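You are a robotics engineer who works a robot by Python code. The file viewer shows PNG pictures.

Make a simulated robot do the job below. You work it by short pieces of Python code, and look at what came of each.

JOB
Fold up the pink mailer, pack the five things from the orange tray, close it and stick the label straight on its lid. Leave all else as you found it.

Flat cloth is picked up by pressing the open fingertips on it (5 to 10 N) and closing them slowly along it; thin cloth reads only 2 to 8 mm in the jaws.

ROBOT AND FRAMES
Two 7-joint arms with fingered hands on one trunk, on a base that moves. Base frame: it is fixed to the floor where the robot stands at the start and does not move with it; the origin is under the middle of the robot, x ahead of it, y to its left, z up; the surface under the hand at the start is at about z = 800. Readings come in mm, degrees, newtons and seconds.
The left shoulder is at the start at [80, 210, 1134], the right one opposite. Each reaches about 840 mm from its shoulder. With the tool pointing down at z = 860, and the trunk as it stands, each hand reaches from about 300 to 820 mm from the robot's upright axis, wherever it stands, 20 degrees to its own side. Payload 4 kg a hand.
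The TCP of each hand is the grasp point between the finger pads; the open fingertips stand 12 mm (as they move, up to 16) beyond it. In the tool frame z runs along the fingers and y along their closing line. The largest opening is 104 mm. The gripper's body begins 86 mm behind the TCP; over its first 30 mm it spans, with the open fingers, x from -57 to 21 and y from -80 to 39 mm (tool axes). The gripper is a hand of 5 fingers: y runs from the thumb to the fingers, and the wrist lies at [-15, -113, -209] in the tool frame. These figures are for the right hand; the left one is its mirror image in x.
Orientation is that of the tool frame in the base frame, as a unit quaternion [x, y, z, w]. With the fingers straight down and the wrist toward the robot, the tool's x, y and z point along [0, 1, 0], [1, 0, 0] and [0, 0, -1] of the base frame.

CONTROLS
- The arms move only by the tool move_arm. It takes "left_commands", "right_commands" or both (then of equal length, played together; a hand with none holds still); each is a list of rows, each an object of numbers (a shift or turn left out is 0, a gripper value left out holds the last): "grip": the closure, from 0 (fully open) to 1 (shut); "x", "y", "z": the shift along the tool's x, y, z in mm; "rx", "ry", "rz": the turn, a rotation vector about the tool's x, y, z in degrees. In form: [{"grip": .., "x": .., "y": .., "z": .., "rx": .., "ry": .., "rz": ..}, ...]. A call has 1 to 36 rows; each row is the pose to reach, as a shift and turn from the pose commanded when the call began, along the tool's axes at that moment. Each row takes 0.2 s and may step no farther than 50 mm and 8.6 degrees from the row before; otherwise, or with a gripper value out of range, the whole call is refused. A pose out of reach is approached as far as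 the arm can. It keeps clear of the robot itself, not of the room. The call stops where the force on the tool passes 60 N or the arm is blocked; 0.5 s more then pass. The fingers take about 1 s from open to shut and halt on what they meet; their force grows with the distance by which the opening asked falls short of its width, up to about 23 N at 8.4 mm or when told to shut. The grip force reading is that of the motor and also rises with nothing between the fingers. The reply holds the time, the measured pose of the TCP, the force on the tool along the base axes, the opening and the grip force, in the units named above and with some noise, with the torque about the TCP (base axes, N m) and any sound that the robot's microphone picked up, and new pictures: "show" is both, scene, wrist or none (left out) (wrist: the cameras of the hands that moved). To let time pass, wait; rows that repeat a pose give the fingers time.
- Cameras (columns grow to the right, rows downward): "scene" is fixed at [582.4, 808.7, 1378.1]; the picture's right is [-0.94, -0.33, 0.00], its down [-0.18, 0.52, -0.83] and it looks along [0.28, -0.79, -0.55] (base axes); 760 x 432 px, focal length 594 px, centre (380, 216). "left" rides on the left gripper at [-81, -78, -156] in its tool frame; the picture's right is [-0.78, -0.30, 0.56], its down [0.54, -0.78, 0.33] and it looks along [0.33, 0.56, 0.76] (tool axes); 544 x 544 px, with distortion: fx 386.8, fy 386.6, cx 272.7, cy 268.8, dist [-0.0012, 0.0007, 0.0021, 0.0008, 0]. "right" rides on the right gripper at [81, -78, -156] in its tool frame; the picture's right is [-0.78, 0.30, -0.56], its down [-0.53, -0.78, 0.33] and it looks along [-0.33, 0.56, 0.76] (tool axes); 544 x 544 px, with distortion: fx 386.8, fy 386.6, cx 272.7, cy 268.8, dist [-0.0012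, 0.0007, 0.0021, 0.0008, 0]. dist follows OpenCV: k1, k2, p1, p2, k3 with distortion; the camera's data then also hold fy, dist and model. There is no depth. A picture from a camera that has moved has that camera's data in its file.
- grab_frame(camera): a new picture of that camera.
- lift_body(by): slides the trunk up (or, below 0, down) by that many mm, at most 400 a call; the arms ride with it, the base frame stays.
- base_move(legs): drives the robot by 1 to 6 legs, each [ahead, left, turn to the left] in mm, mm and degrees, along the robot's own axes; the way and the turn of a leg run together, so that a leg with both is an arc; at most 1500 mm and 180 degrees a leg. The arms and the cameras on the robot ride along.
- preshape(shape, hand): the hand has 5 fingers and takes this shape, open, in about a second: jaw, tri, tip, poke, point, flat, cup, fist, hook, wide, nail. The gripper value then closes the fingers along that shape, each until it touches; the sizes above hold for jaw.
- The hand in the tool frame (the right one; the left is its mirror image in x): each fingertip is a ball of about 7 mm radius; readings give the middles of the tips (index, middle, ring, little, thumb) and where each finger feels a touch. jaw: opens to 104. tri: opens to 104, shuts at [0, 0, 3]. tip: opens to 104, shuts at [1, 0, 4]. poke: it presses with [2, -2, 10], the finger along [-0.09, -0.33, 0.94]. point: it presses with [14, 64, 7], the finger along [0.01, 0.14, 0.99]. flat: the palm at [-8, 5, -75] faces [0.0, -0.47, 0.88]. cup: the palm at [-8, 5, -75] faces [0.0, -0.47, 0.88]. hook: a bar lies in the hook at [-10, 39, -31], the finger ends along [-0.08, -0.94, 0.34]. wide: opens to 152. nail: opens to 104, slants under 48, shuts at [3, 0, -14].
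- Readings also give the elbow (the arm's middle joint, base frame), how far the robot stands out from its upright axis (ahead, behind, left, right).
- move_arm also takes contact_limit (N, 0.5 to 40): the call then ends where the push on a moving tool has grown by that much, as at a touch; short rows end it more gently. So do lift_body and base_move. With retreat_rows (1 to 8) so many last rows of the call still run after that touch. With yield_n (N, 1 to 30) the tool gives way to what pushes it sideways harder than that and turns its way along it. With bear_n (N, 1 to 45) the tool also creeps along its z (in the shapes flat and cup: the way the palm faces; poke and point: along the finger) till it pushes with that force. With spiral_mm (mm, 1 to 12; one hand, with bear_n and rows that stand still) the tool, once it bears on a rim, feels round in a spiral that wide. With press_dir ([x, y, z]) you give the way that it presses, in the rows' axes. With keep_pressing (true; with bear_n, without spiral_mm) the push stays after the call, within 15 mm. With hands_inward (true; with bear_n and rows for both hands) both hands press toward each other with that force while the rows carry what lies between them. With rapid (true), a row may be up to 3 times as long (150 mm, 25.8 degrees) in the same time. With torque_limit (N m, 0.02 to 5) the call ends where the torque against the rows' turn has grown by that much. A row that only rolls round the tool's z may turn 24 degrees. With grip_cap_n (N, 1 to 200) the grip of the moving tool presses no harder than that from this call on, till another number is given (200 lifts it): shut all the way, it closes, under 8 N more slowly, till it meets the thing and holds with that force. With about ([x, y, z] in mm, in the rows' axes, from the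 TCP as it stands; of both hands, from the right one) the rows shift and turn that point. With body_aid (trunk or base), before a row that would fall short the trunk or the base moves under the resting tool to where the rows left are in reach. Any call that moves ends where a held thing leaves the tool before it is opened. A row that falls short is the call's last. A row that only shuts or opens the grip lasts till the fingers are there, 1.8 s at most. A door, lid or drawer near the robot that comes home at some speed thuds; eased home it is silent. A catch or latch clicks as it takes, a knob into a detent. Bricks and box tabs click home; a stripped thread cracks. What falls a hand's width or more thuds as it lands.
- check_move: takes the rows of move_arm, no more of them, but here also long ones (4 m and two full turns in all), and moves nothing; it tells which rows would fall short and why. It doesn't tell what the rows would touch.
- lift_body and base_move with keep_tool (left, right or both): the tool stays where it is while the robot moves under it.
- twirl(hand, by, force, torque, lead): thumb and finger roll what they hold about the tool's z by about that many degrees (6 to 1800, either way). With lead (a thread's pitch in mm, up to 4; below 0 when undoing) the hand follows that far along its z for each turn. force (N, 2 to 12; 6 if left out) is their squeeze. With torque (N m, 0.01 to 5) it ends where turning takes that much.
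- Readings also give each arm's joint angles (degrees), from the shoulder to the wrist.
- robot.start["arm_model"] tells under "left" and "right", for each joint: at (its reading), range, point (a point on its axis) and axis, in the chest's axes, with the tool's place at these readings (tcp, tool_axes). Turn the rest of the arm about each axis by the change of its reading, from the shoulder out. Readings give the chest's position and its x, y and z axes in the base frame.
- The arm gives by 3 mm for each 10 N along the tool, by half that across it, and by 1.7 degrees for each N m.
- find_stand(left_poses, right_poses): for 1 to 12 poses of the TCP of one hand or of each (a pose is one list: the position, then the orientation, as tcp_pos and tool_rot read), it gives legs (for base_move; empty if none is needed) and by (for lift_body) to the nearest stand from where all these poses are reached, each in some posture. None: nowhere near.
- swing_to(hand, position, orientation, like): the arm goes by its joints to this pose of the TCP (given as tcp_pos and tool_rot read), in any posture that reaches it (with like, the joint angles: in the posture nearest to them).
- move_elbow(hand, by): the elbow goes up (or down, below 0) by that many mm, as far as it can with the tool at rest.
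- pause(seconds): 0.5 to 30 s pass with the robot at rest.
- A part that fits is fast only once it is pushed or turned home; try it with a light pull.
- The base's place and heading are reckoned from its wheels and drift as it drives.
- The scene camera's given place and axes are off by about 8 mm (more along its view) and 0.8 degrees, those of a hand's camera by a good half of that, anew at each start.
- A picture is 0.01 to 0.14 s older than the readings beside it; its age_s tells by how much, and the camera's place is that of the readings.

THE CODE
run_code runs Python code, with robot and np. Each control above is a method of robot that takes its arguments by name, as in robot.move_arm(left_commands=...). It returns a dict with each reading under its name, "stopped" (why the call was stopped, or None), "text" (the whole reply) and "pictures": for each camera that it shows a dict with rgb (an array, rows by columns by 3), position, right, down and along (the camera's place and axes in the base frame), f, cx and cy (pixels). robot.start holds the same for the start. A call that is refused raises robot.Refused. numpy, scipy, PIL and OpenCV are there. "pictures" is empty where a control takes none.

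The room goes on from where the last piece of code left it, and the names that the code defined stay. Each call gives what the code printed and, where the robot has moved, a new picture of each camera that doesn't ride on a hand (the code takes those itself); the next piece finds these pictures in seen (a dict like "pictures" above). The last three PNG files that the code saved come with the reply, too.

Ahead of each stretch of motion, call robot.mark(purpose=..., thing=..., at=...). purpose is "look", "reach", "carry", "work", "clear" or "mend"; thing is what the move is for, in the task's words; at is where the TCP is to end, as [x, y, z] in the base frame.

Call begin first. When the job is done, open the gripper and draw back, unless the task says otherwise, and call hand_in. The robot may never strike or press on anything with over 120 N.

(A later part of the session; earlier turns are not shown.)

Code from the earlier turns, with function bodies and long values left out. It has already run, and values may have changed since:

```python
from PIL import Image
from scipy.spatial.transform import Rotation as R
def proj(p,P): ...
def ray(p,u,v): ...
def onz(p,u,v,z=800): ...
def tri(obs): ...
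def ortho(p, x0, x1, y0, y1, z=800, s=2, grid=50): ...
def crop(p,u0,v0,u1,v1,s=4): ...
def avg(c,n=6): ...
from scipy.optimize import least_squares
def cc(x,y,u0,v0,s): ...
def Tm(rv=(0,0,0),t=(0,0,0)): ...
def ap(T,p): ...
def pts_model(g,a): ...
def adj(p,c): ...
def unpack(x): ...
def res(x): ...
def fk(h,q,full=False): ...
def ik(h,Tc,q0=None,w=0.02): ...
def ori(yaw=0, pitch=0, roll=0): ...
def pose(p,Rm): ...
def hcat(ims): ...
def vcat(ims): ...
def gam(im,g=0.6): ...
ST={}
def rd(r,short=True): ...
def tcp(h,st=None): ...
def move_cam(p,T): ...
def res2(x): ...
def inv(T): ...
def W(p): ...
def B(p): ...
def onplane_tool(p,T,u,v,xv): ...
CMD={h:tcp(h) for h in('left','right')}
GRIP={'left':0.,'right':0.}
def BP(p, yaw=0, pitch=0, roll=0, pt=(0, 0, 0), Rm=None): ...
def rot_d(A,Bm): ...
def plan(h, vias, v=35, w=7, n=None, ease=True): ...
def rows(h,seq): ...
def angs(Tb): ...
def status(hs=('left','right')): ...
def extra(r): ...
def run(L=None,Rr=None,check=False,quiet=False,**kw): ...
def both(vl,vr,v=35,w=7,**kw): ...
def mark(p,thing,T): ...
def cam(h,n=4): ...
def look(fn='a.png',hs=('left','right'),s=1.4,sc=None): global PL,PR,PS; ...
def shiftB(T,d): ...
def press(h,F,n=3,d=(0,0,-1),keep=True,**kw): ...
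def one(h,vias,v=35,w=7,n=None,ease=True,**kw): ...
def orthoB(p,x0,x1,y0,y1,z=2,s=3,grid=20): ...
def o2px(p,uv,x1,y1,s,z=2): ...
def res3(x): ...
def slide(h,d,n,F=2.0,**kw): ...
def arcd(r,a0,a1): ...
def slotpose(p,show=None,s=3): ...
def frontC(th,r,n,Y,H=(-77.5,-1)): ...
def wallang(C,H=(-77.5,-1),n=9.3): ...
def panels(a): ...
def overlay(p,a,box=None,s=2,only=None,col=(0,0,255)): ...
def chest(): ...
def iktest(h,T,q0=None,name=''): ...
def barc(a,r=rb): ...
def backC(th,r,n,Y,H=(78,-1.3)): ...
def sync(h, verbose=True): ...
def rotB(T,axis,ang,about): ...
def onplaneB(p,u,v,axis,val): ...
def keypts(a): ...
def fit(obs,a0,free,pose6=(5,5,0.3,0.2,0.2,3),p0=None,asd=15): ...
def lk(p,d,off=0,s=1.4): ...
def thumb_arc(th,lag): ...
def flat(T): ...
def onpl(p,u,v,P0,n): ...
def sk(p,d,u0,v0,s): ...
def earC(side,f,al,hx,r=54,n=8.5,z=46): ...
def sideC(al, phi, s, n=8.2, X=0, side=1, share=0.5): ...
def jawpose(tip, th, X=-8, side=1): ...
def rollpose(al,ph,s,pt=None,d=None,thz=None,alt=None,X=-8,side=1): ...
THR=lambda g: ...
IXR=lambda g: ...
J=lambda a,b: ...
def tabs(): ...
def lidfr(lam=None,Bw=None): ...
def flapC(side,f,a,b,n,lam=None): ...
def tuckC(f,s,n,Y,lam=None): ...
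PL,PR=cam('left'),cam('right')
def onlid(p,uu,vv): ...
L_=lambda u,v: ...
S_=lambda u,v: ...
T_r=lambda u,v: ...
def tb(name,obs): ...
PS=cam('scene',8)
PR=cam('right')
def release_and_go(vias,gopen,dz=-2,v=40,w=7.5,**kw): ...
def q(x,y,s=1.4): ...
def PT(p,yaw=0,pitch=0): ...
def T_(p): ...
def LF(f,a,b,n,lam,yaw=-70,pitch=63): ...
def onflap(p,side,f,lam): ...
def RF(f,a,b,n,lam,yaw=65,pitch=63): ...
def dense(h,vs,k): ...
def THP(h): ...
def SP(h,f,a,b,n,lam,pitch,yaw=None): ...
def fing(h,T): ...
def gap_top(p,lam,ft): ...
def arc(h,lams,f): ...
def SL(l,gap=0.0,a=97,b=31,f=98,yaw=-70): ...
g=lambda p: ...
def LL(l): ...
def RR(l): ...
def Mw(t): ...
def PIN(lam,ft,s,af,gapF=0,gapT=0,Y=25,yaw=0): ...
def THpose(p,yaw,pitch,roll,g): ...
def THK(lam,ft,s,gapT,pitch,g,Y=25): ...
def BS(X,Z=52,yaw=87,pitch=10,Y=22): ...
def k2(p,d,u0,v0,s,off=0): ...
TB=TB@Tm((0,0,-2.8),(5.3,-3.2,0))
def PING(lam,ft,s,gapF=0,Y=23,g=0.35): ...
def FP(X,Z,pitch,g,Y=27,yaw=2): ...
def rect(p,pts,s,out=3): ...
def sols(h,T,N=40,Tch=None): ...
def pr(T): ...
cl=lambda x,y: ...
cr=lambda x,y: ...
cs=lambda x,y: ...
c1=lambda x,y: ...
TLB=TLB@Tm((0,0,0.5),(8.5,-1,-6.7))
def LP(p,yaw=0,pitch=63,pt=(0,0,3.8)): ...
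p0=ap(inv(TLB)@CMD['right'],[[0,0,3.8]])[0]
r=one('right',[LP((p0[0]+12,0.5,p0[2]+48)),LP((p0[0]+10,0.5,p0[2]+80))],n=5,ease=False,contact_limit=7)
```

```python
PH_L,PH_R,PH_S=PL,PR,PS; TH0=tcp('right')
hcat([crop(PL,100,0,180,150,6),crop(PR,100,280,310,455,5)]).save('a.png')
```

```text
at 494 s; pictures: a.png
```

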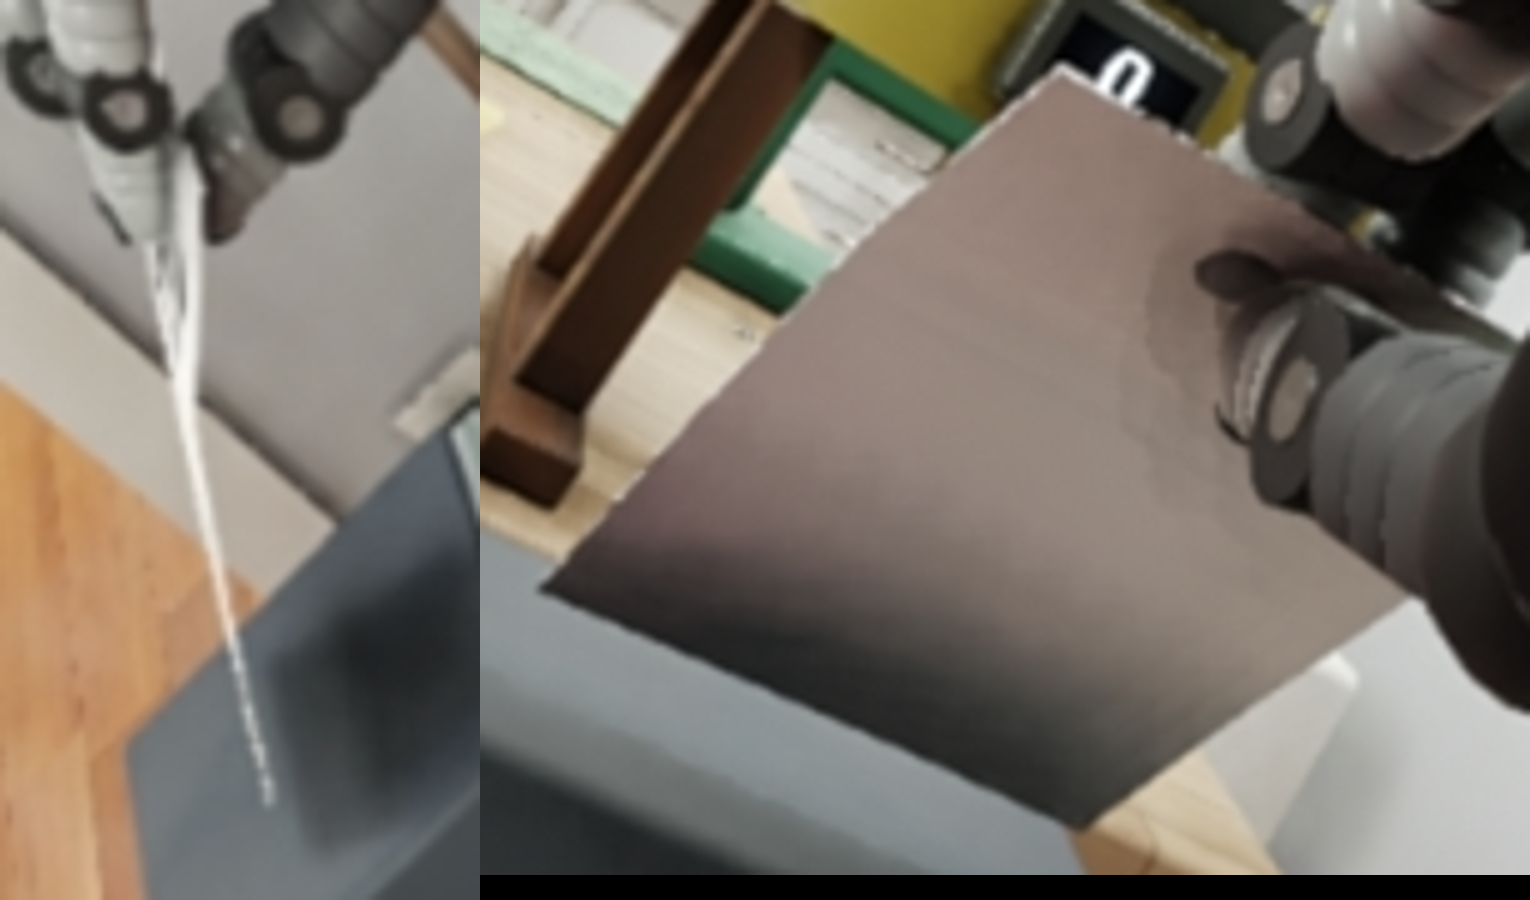

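```python
def labpts(x,ss=(0,115)):
    # x: dx, z0 (free end), psi (about tool y), roll (about tool z), a0 (slope at pinch), a1 (slope at tip), y0
    s=np.linspace(0,115,47); al=np.radians(x[4]+(x[5]-x[4])*(1-np.clip(1-(s-20)/95,0,1)**3)*(s>20))
    z=np.concatenate([[0],np.cumsum(np.cos(al[:-1])*2.5)])+x[1]; y=-np.concatenate([[0],np.cumsum(np.sin(al[:-1])*2.5)])+x[6]
    Rm=R.from_euler('zy',[x[3],x[2]],degrees=True).as_matrix()
    return [np.array([[x[0]+w,np.interp(t,s,y),np.interp(t,s,z)] for t in ss])@Rm.T for w in (38.5,-38.5)]
ob=[(PR,0,1,cc(540-480,590,100,280,5)),(PR,1,1,cc(1082-480,830,100,280,5)),(PR,0,0,cc(1062-480,68,100,280,5)),(PL,0,1,cc(270,806,100,0,6)),(PL,0,0,cc(192,150,100,0,6))]
def f(x):
    P=labpts(x); res=[proj(p,ap(TH0,[P[i][j]]))[0]-uv for p,i,j,uv in ob]
    res[3]*=0.5; res[4]*=0.3
    return np.concatenate(res+[[(x[6]+0.8)/1,x[3]/3,(x[4]-3)/5]])
s=least_squares(f,[0,-12,0,0,3,18,-0.8]); XL=s.x; print(XL.round(1),s.fun.round(1))
P=labpts(XL); print('tool',P); print('B',[B(ap(TH0,p)) for p in P])
vias=[BP((120,-200,175),14,63),BP((20,-90,178),4,63),BP((-38,-19,168),0,63)]
s=plan('right',vias,v=30)
r=run(None,s,check=True)
r=run(None,plan('right',vias+[BP((-45,-19,96),0,60)],v=30),check=True)
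```

```text
[ -0.5 -12.8  -0.2  -1.1   4.7  26.5  -0.3] [-0.9 -0.7  1.   0.4  0.3  0.2  0.3  0.4  0.8  1.7  0.5 -0.4  0.3]
tool [array([[ 38.1,  -1. , -12.7],
       [ 37. , -36.2,  95.5]]), array([[-38.9,   0.4, -13. ],
       [-40. , -34.7,  95.2]])]
B [array([[ 175.2, -197. ,  166.2],
       [ 251. , -170.1,   85.7]]), array([[ 202.5, -269. ,  167.9],
       [ 278.3, -242.1,   87.4]])]
CHECK 13 every row is in reach
right fingertips at the last pose, as now bent (base frame): [[622.0, -105.0, 970.0], [613.0, -121.0, 971.0], [548.0, -102.0, 993.0], [538.0, -110.0, 995.0], [612.0, -110.0, 962.0]]
CHECK 15 every row is in reach
right fingertips at the last pose, as now bent (base frame): [[616.0, -102.0, 898.0], [607.0, -117.0, 899.0], [543.0, -99.0, 924.0], [533.0, -107.0, 926.0], [606.0, -106.0, 890.0]]
at 494 s; pictures: scene
```

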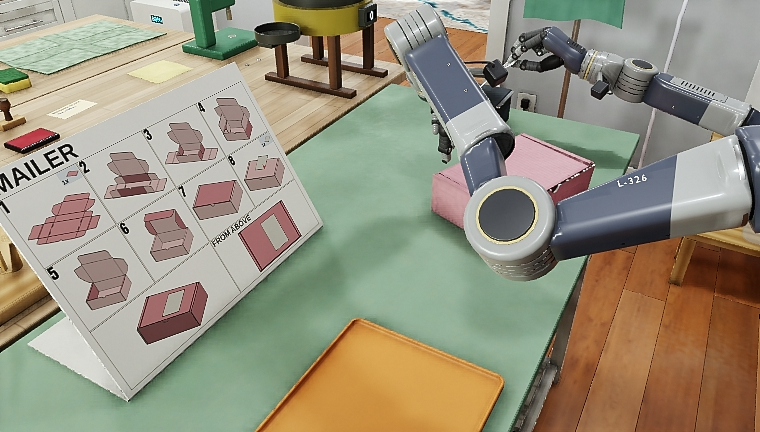

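```python
hcat([crop(PL,260,90,310,140,8),crop(PL,435,0,485,50,8),crop(PL,260,340,310,390,8)]).save('a.png')
hcat([crop(PS,420,155,460,220,8),crop(PS,505,120,545,160,8),crop(PS,570,145,610,200,8)]).save('b.png')
```

```text
at 494 s; pictures: a.png, b.png
```

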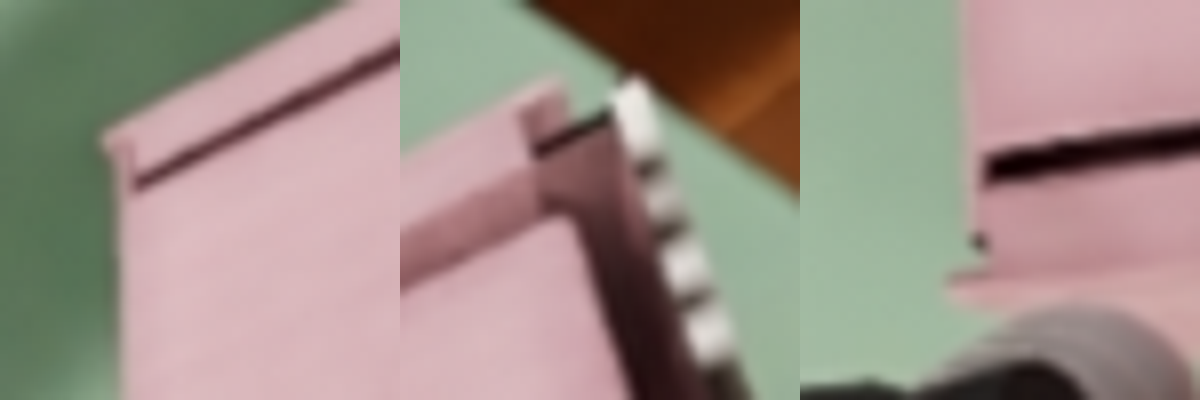

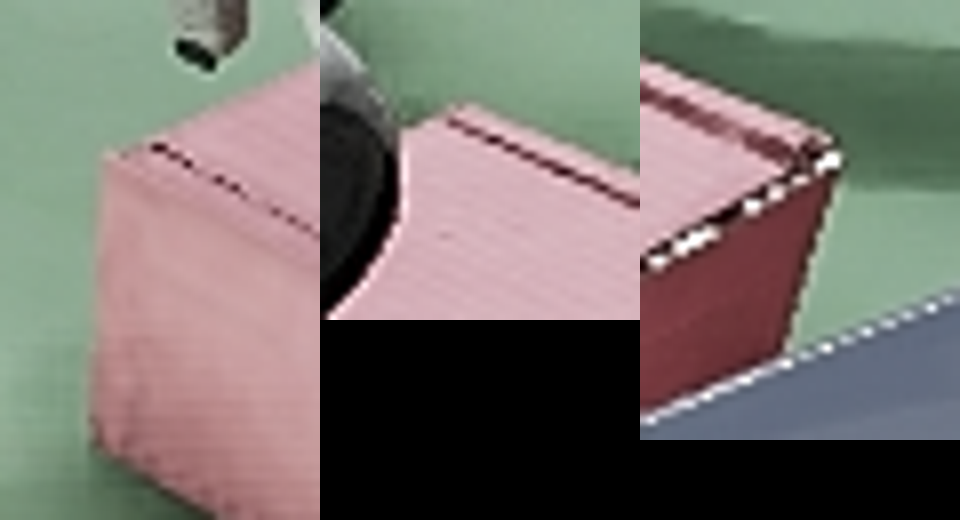

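```python
cR=lambda x,y:cc(x,y,260,90,8); cF=lambda x,y:cc(x-400,y,435,0,8); cLb=lambda x,y:cc(x-800,y,260,340,8)
pl={'outRB':cR(104,138),'slitRB':cR(136,186),'outRF':cF(560,78),'lid1R':cF(570,213),'slitLB':cLb(987,168),'outLB':cLb(950,283)}
ps={'outRB':cc(462-320,103,505,120,8),'slitRB':cc(450-320,120,505,120,8),'outRF':cc(825-640,132,570,145,8),'slitLB':cc(155,147,420,155,8),'outLB':cc(105,156,420,155,8)}
for k_,uv in pl.items():
    print(k_,onplaneB(PL,*uv,2,75).round(1), (B(tri([(PL,*uv),(PS,*ps[k_])])[0]).round(1),onplaneB(PS,*ps[k_],2,75).round(1)) if k_ in ps else '')
print('left slit',[onplaneB(PL,*q(*uv),2,75).round(1) for uv in [(398,503),(760,454)]])
print('right slit',[onplaneB(PL,*q(*uv),2,75).round(1) for uv in [(388,157),(500,100)]])
orthoB(PL,-100,100,-140,140,z=75,s=4,grid=20).save('a.png')
```

```text
outRB [  78.2 -119.6   75. ] (array([  78.6, -122. ,   74.1]), array([  77.6, -122. ,   75. ]))
slitRB [  74.  -109.7   75. ] (array([  73.7, -111. ,   75. ]), array([  73.7, -112.5,   75. ]))
outRF [ -79.5 -120.3   75. ] (array([ -79.4, -116.4,   78.7]), array([ -75.8, -124. ,   75. ]))
lid1R [ -77.  -103.5   75. ] 
slitLB [ 73.4 113.6  75. ] (array([ 70.9, 114. ,  77.7]), array([ 73.3, 110.6,  75. ]))
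outLB [ 77.3 122.6  75. ] (array([ 76.4, 122.8,  76.2]), array([ 77.6, 121.3,  75. ]))
left slit [array([ 72.6, 112.6,  75. ]), array([-73.6, 113.2,  75. ])]
right slit [array([  73.8, -110.9,   75. ]), array([  -3.3, -109.8,   75. ])]
at 494 s; pictures: a.png
```

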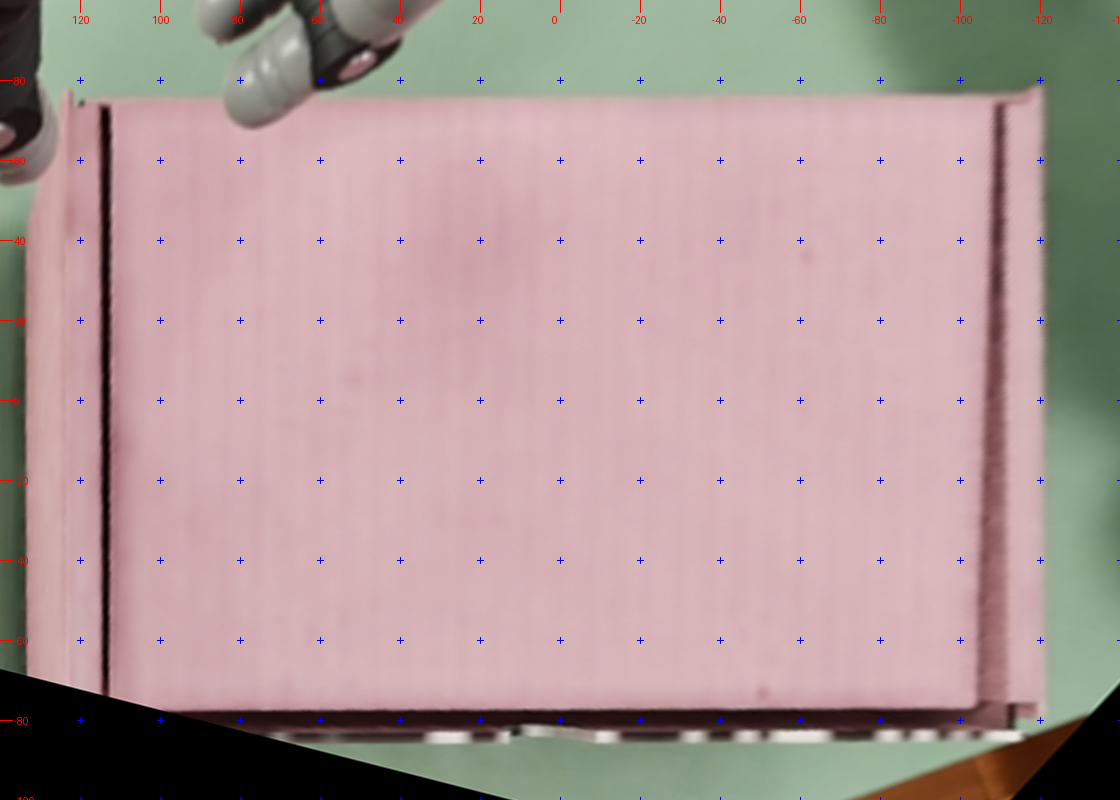

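```python
import inspect
print(CMD, GRIP)
look('a.png')
```

```text
{'left': array([[  1. ,  -0.2,  -0. , 750. ],
       [ -0.2,  -1. ,   0. , -29.3],
       [ -0. ,  -0. ,  -1. , 935.6],
       [  0. ,   0. ,   0. ,   1. ]]), 'right': array([[   0.2,    0.4,    0.9,  714.1],
       [   1. ,   -0.1,   -0.2, -410.1],
       [   0. ,    0.9,   -0.5,  963.1],
       [   0. ,    0. ,    0. ,    1. ]])} {'left': 0.7, 'right': 1.0}
at 494 s; pictures: a.png
```

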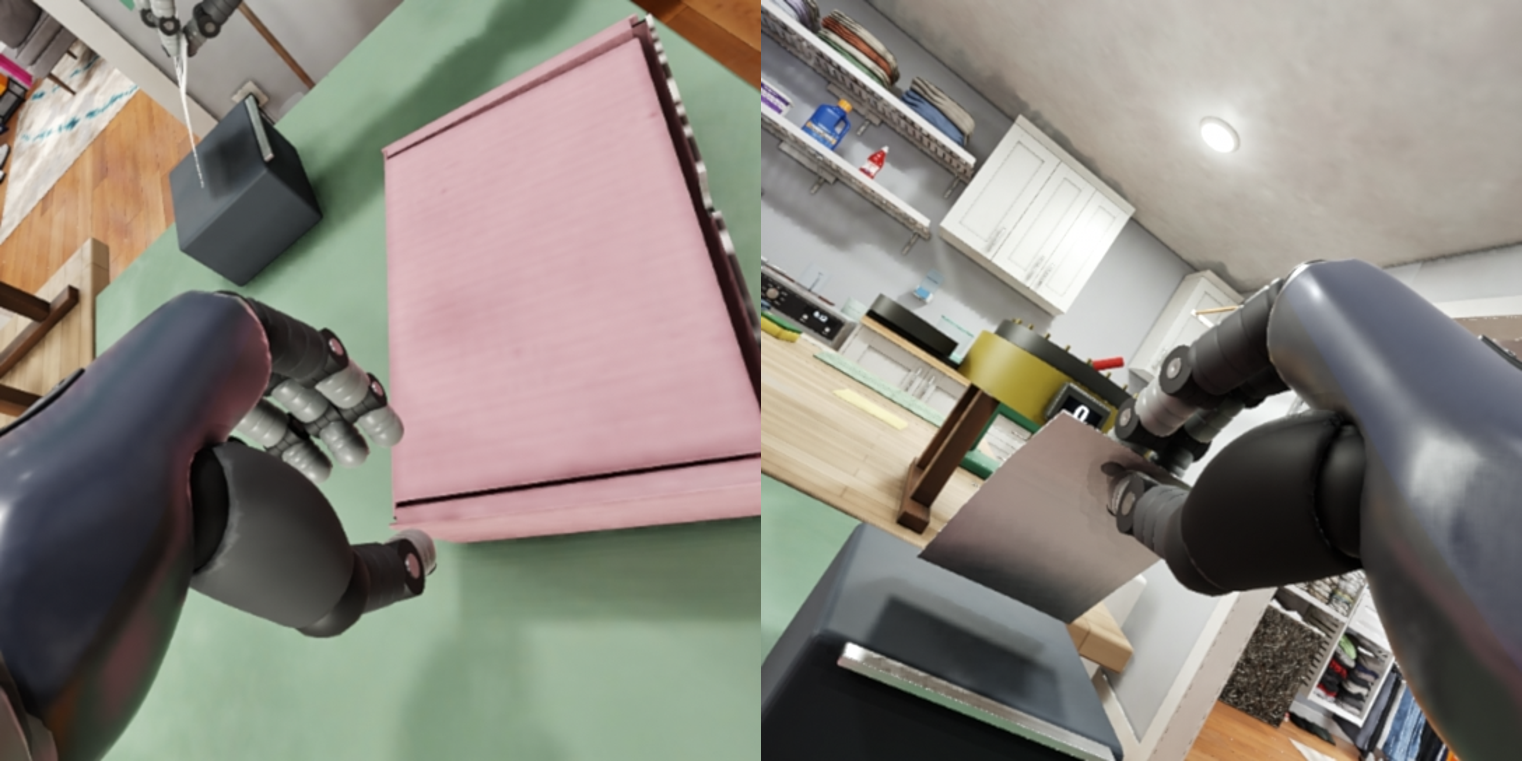

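```python
Image.fromarray(PS['rgb']).resize((1520,864),Image.BICUBIC).save('s.png')
status()
print(XL)
vias=[BP((120,-200,175),14,63), BP((20,-90,178),4,63), BP((-11,-17.5,162),0,63)]
seq=plan('right',vias,v=30,w=6)
for T,g in seq:
    Tb=inv(TB)@T
    a,b=labpts(XL)
    print(np.round(Tb[:3,3]), np.round(ap(Tb,a[1:])[0]), np.round(ap(Tb,b[1:])[0]))
run(None,seq,check=True);
```

```text
left tcp [ 41.5 120.5 136.1] ypr [-70.    0.   -0.1] F [-0.4 -0.8  0.3] gap 31.9 gf 0.2 idx [ 44.1  97.7 132.6] thumb [ 33.3 142.4 133.2] q [26, 71, -55, 65, 85, -87, -48] err 2.0
right tcp [ 199.5 -228.5  161.5] ypr [20.5 63.  -0.2] F [-0.2  0.3 -0.4] gap 1.5 gf 10.1 idx [ 201.  -217.4  163. ] thumb [ 198.7 -229.3  155.1] q [60, 37, -64, 83, 125, -7, -91] err 1.7
[ -0.5 -12.8  -0.2  -1.1   4.7  26.5  -0.3]
[ 186. -225.  165.] [ 239. -167.   90.] [ 265. -240.   91.]
[ 161. -219.  170.] [ 215. -163.   94.] [ 239. -236.   96.]
[ 133. -209.  174.] [ 190. -155.   98.] [ 211. -229.  100.]
[ 111. -193.  175.] [ 170. -141.  100.] [ 187. -216.  101.]
[  89. -174.  176.] [ 150. -124.  101.] [ 165. -200.  102.]
[  68. -152.  177.] [ 130. -105.  102.] [ 142. -181.  103.]
[  47. -129.  178.] [111. -84. 102.] [ 121. -160.  104.]
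[  29. -105.  178.] [ 94. -62. 102.] [ 102. -138.  104.]
[ 14. -80. 177.] [ 81. -39. 102.] [  86. -115.  103.]
[  2. -53. 172.] [ 69. -14.  97.] [ 72. -91.  98.]
[ -7. -30. 166.] [61.  8. 90.] [ 63. -69.  92.]
[-11. -17. 162.] [58. 19. 86.] [ 58. -58.  88.]
CHECK 12 every row is in reach
right fingertips at the last pose, as now bent (base frame): [[646.0, -117.0, 964.0], [637.0, -133.0, 965.0], [572.0, -114.0, 987.0], [562.0, -122.0, 989.0], [636.0, -122.0, 956.0]]
at 494 s; pictures: scene, s.png
```

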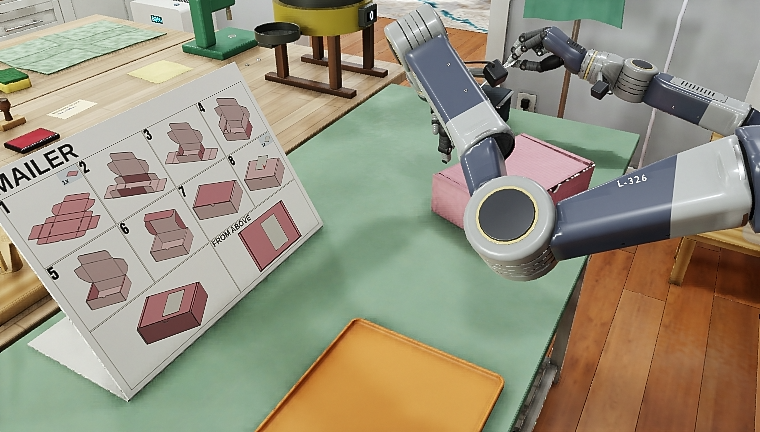

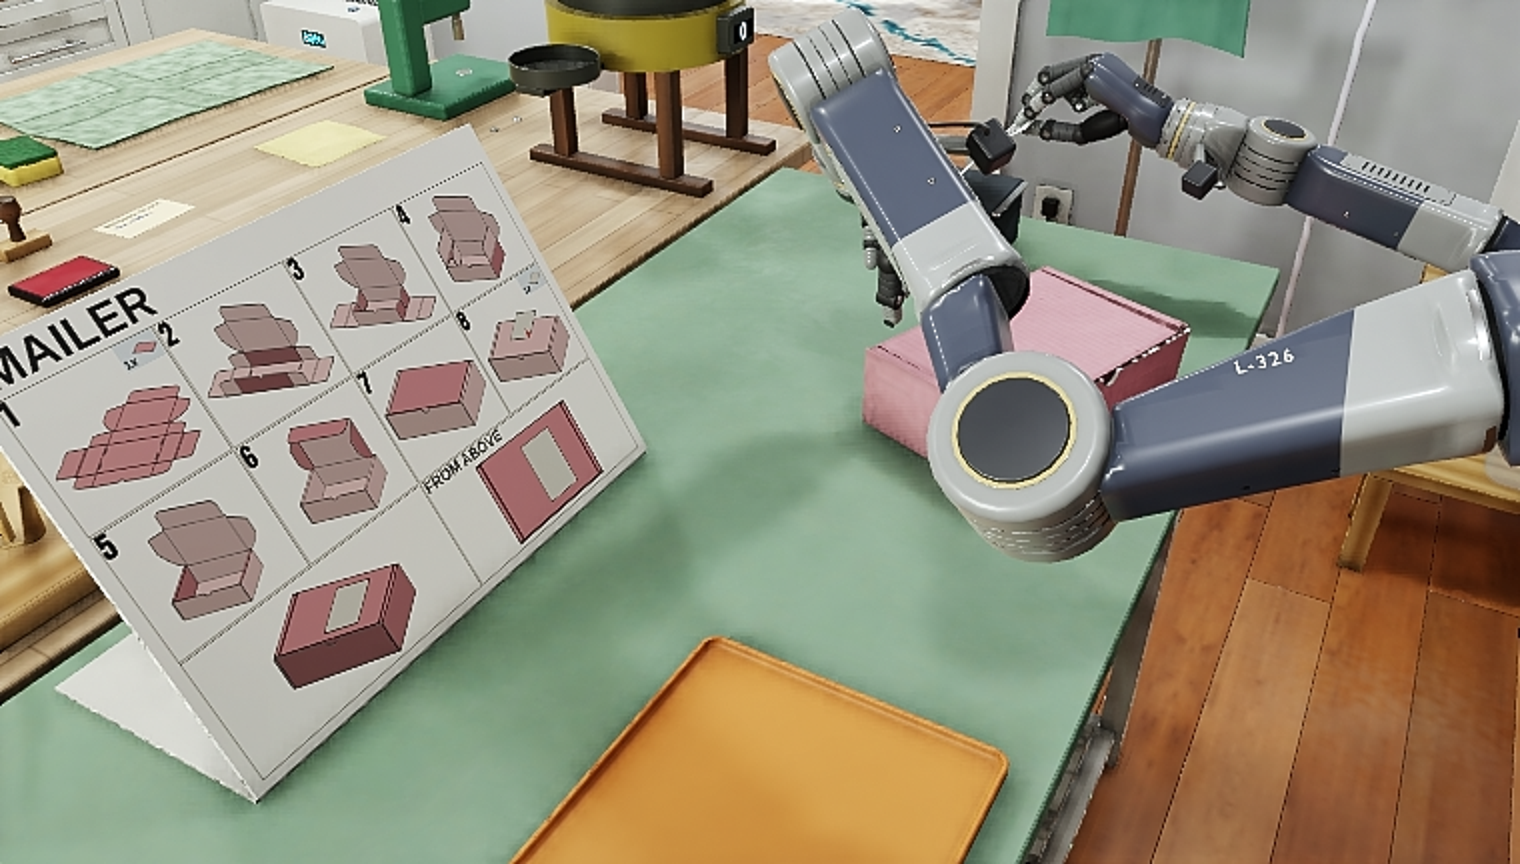

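```python
vias=[BP((120,-200,175),14,63), BP((20,-90,178),4,63), BP((-11,-17.5,165),0,63)]
mark('carry','label',vias[-1])
r=one('right',vias,v=26,w=6)
look('a.png',sc=(400,40,640,260,5))
```

```text
> right_touch: [[8.3, -1.2, 3.0], [-9.9, -0.2, 2.6], -, -, [-0.2, -0.9, 2.5]]
  > right joints allow a turn about the tool's z of: [250.0, -60.0]
right tcp [ -9.1 -16.7 166.1] ypr [ 0.2 62.9 -0. ] F [-0.3  0.1 -0.3] gap 0.3 gf 9.8 idx [ -3.8  -6.8 167.7] thumb [-10.  -17.1 159.8] q [66, -8, -108, 108, 86, 48, -108] err 2.4
at 497 s; pictures: scene, a.png, s.png
```

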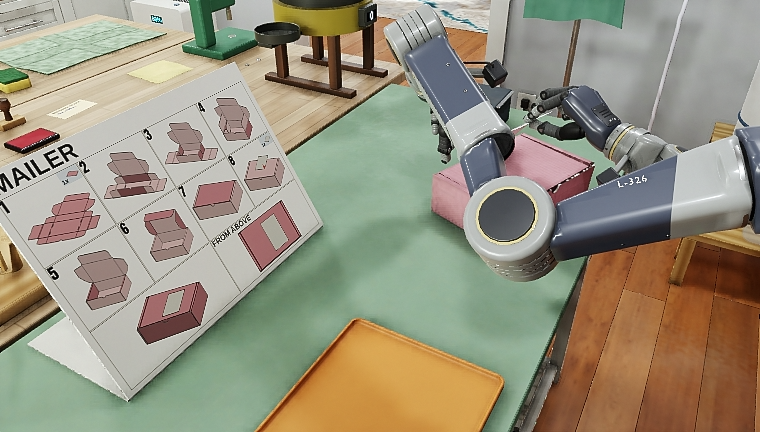

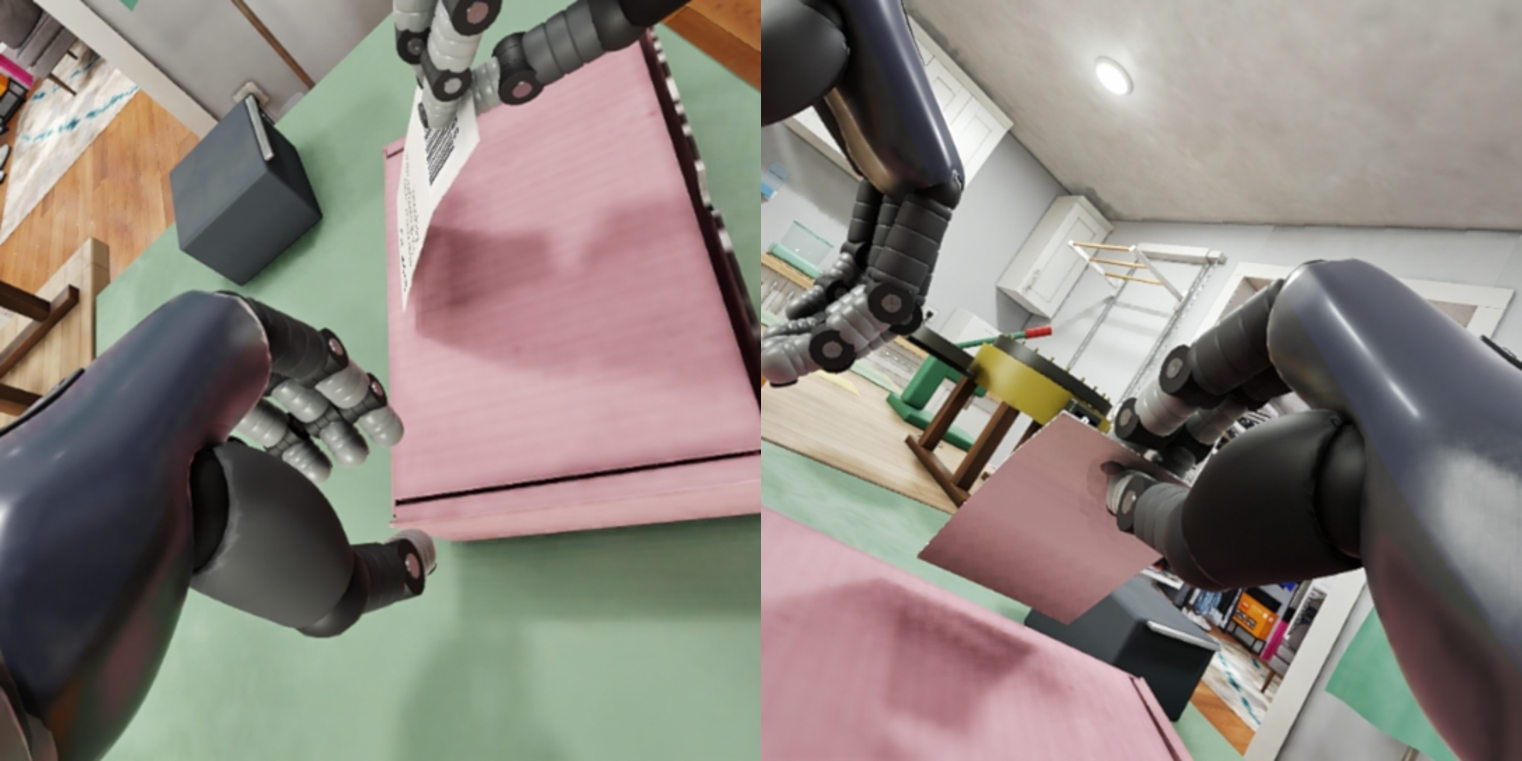

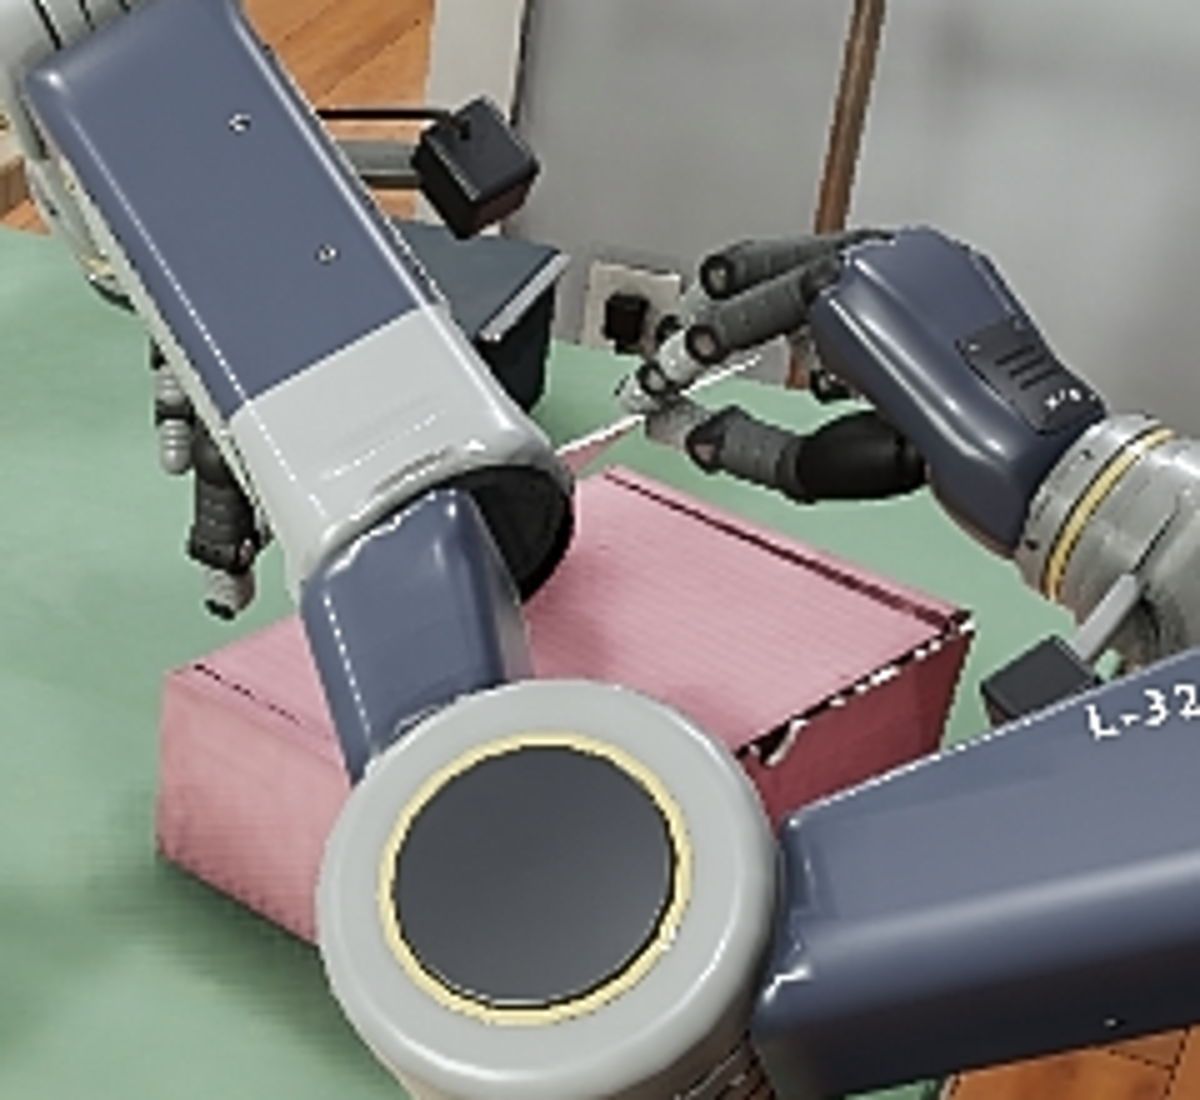

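```python
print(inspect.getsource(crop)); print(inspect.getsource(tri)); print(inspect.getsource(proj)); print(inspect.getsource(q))
def avg(name,n=4):
    ps=[cam(name) for _ in range(n)]
    p=dict(ps[-1]); p['rgb']=np.mean([x['rgb'].astype(float) for x in ps],0).astype(np.uint8)
    for k in ('position','right','down','along'):
        p[k]=np.mean([np.asarray(x[k],float) for x in ps],0)
    return p
PL,PR=avg('left'),avg('right')
crop(PL,260,40,380,240,6).save('a.png')
crop(PR,90,280,320,544,5).save('b.png')
Th=tcp('right')
a,b=labpts(XL)
for nm,p in (('L',PL),('R',PR)):
    for x in list(a)+list(b):
        print(nm,B(ap(Th,[x])[0]),proj(p,ap(Th,[x])[0]))
```

```text
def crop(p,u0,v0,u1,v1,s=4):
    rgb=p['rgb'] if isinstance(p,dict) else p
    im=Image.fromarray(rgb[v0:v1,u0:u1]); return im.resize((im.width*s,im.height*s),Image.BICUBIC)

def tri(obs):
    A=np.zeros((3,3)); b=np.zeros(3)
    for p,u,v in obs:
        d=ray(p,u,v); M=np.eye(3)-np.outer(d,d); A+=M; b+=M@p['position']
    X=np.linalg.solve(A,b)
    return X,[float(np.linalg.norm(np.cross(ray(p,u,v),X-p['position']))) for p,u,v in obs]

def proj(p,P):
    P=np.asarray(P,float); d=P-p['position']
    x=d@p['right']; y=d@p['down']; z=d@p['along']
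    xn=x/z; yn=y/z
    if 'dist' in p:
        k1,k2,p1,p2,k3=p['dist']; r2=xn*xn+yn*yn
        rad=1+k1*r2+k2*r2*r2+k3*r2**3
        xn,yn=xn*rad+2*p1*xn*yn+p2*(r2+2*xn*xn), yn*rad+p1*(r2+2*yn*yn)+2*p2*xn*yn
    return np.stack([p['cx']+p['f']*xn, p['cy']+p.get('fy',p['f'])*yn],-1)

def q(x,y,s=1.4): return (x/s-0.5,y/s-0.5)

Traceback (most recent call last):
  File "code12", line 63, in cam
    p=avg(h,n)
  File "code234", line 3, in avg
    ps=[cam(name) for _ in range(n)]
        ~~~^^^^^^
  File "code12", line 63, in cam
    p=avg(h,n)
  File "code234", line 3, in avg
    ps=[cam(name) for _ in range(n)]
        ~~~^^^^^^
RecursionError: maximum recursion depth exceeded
at 497 s; pictures: none, as the robot has not moved
```

```python
def avg(c,n=6):
    ps=[robot.grab_frame(camera=c)['pictures'][c] for i in range(n)]
    p=dict(ps[-1]); p['rgb']=np.mean([z['rgb'] for z in ps],0).round().astype(np.uint8); return p
PL,PR=cam('left',6),cam('right',6)
crop(PL,260,40,380,240,6).save('a.png')
crop(PR,90,280,320,544,5).save('b.png')
Th=tcp('right')
a,b=labpts(XL)
for nm,p in (('L',PL),('R',PR)):
    for x in list(a)+list(b):
        print(nm,B(ap(Th,[x])[0]),proj(p,ap(Th,[x])[0]))
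```

```text
L [-20.9  21.3 171. ] [341.   98.4]
L [59.4 20.4 90.4] [284.8 223.3]
L [-20.3 -55.6 172.4] [326.7  -6.6]
L [ 60.  -56.5  91.9] [280.9 140. ]
R [-20.9  21.3 171. ] [219.1 284.8]
R [59.4 20.4 90.4] [113.4 390.1]
R [-20.3 -55.6 172.4] [351.1 366.3]
R [ 60.  -56.5  91.9] [222.9 440.1]
at 497 s; pictures: a.png, b.png
```

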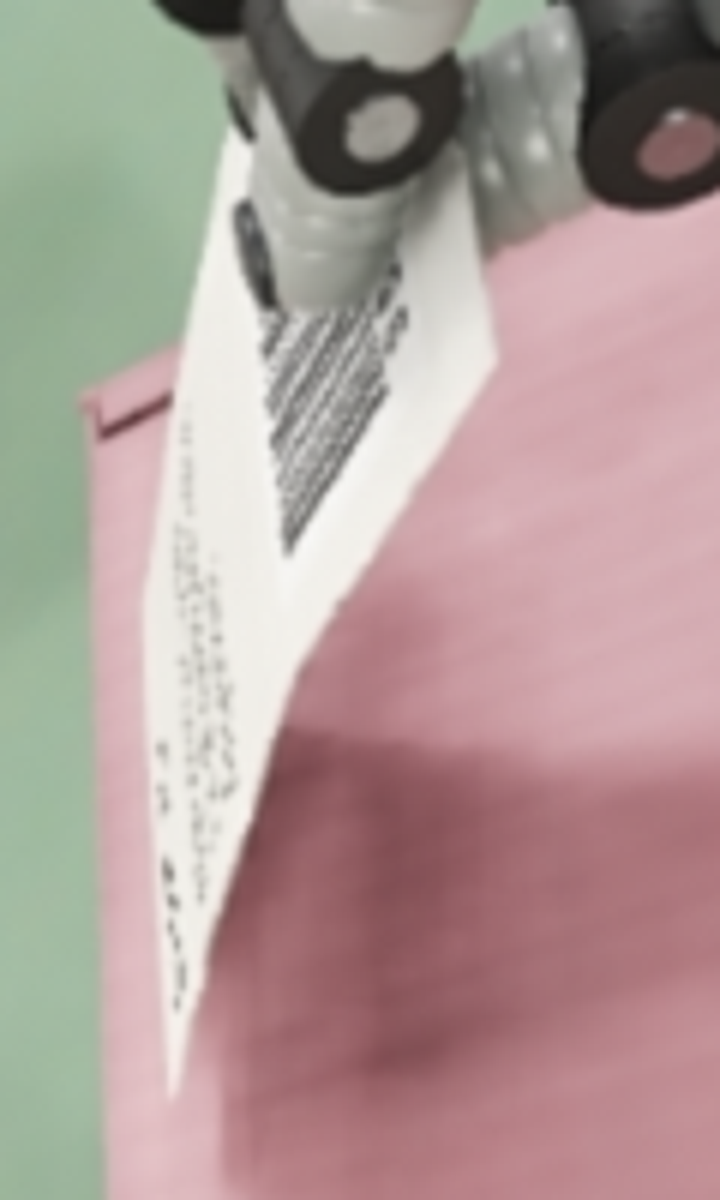

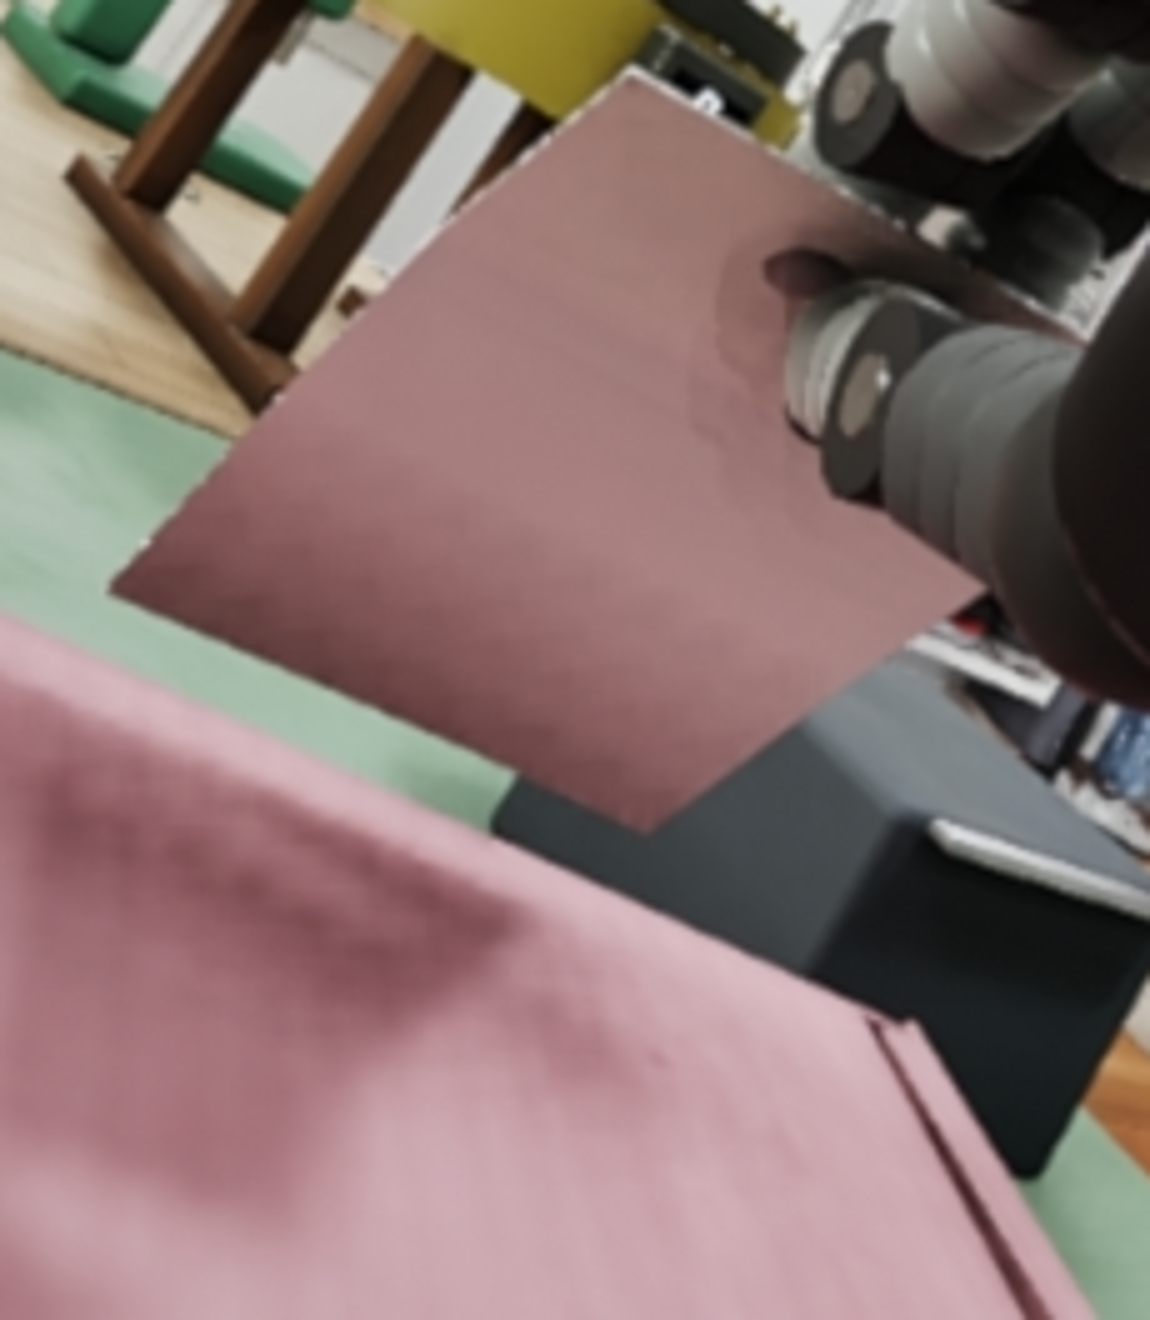

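```python
pts={'FL':((288.0,223.7),(110.7,397.9)),'FR':((283.3,139.0),(219.1,446.5)),'NL':((342.7,99.5),(216.1,292.7)),'boxBR':((272.8,105.8),(272.5,483.5))}
X={}
for k,(l,r_) in pts.items():
    x,e=tri([(PL,*l),(PR,*r_)]); X[k]=B(x); print(k,X[k],np.round(e,1))
print('width',np.linalg.norm(X['FL']-X['FR']),'yaw of far edge',np.degrees(np.arctan2(-(X['FL']-X['FR'])[0],(X['FL']-X['FR'])[1])),'roll',np.degrees(np.arctan2((X['FL']-X['FR'])[2],(X['FL']-X['FR'])[1])))
print('left edge yaw',np.degrees(np.arctan2((X['FL']-X['NL'])[1],(X['FL']-X['NL'])[0])), np.linalg.norm(X['FL']-X['NL']))
orthoB(PL,-110,110,-150,150,z=76,s=4).save('a.png')
orthoB(PR,-110,110,-150,150,z=76,s=4).save('b.png')
```

```text
FL [59.2 19.1 86.1] [0.3 0.3]
FR [ 59.1 -57.4  88.7] [1.7 1.7]
NL [-20.7  20.1 168. ] [0.6 0.6]
boxBR [  77.8 -118.6   74.9] [0.9 0.9]
width 76.52925507266227 yaw of far edge -0.055992599541046496 roll -1.8898031621779383
left edge yaw -0.731480727430736 114.36661185377083
at 497 s; pictures: a.png, b.png
```

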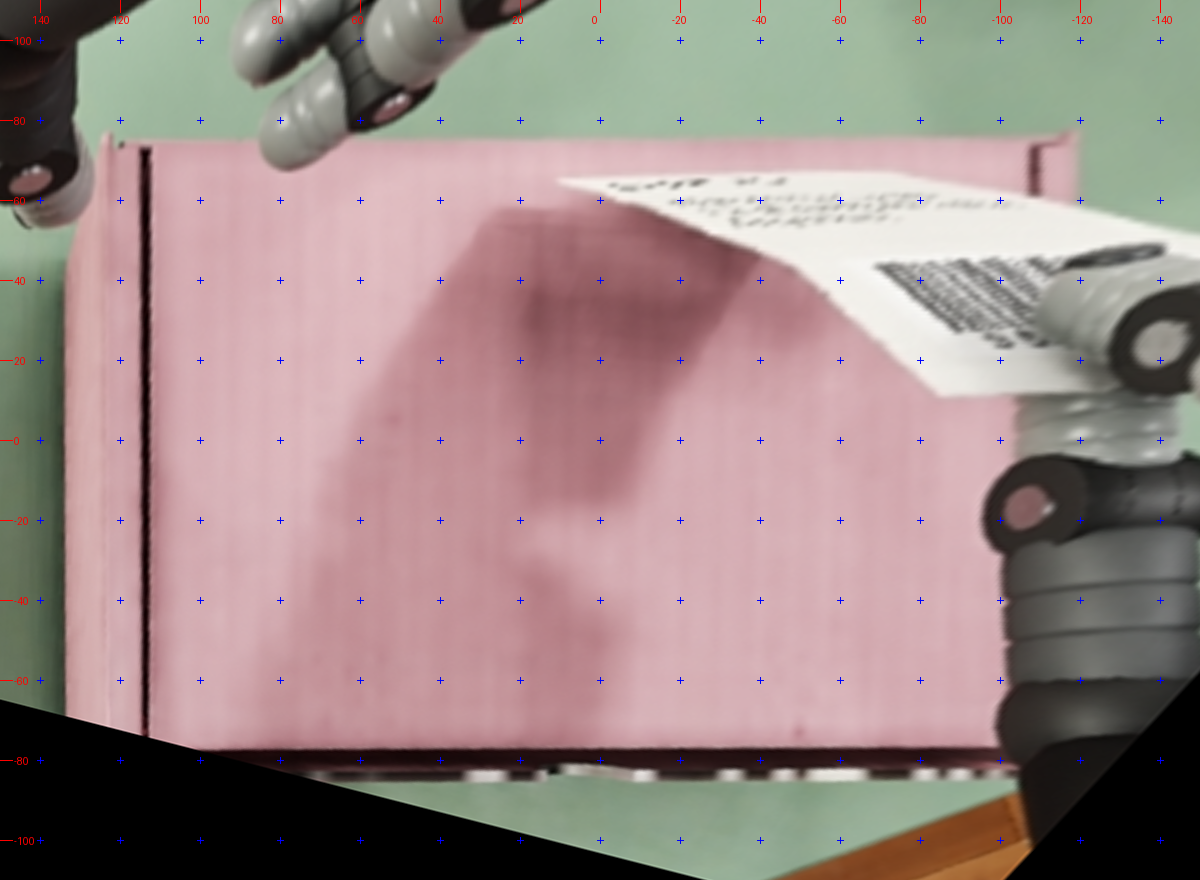

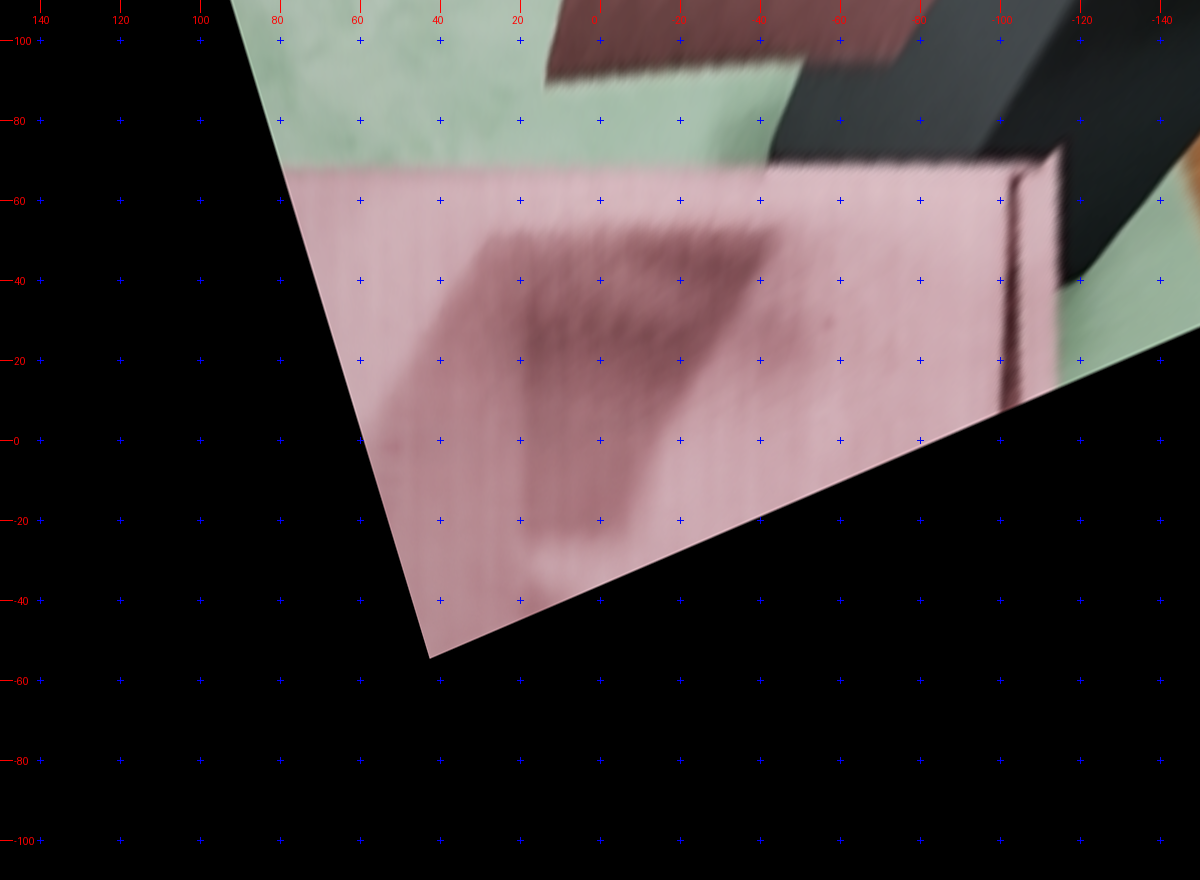

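```python
def LPz(x,z,pitch,y=-16.0,roll=1.2):
    Rm=R.from_euler('x',roll,degrees=True).as_matrix()@ori(0,pitch,0)
    return BP((x,y,z),Rm=Rm)
vias=[LPz(-14.2,153,63),LPz(-21.5,143.5,63),LPz(-28.5,134,63)]
mark('carry','label',vias[-1])
r=one('right',vias,v=6,w=3,contact_limit=4)
look('a.png',sc=(400,40,640,260,5))
```

```text
> right_touch: [[9.7, -1.5, 3.0], [-9.7, -0.4, 2.1], -, -, [0.4, -0.3, 2.8]]
  > right joints allow a turn about the tool's z of: [240.0, -70.0]
right tcp [-28.6 -14.9 134.2] ypr [ 0.2 63.2  0.9] F [-0.   0.4  0.2] gap 0.4 gf 9.8 idx [-23.3  -5.  136. ] thumb [-29.5 -15.2 127.9] q [58, 2, -111, 105, 88, 61, -100] err 1.1
at 499 s; pictures: scene, a.png, s.png
```

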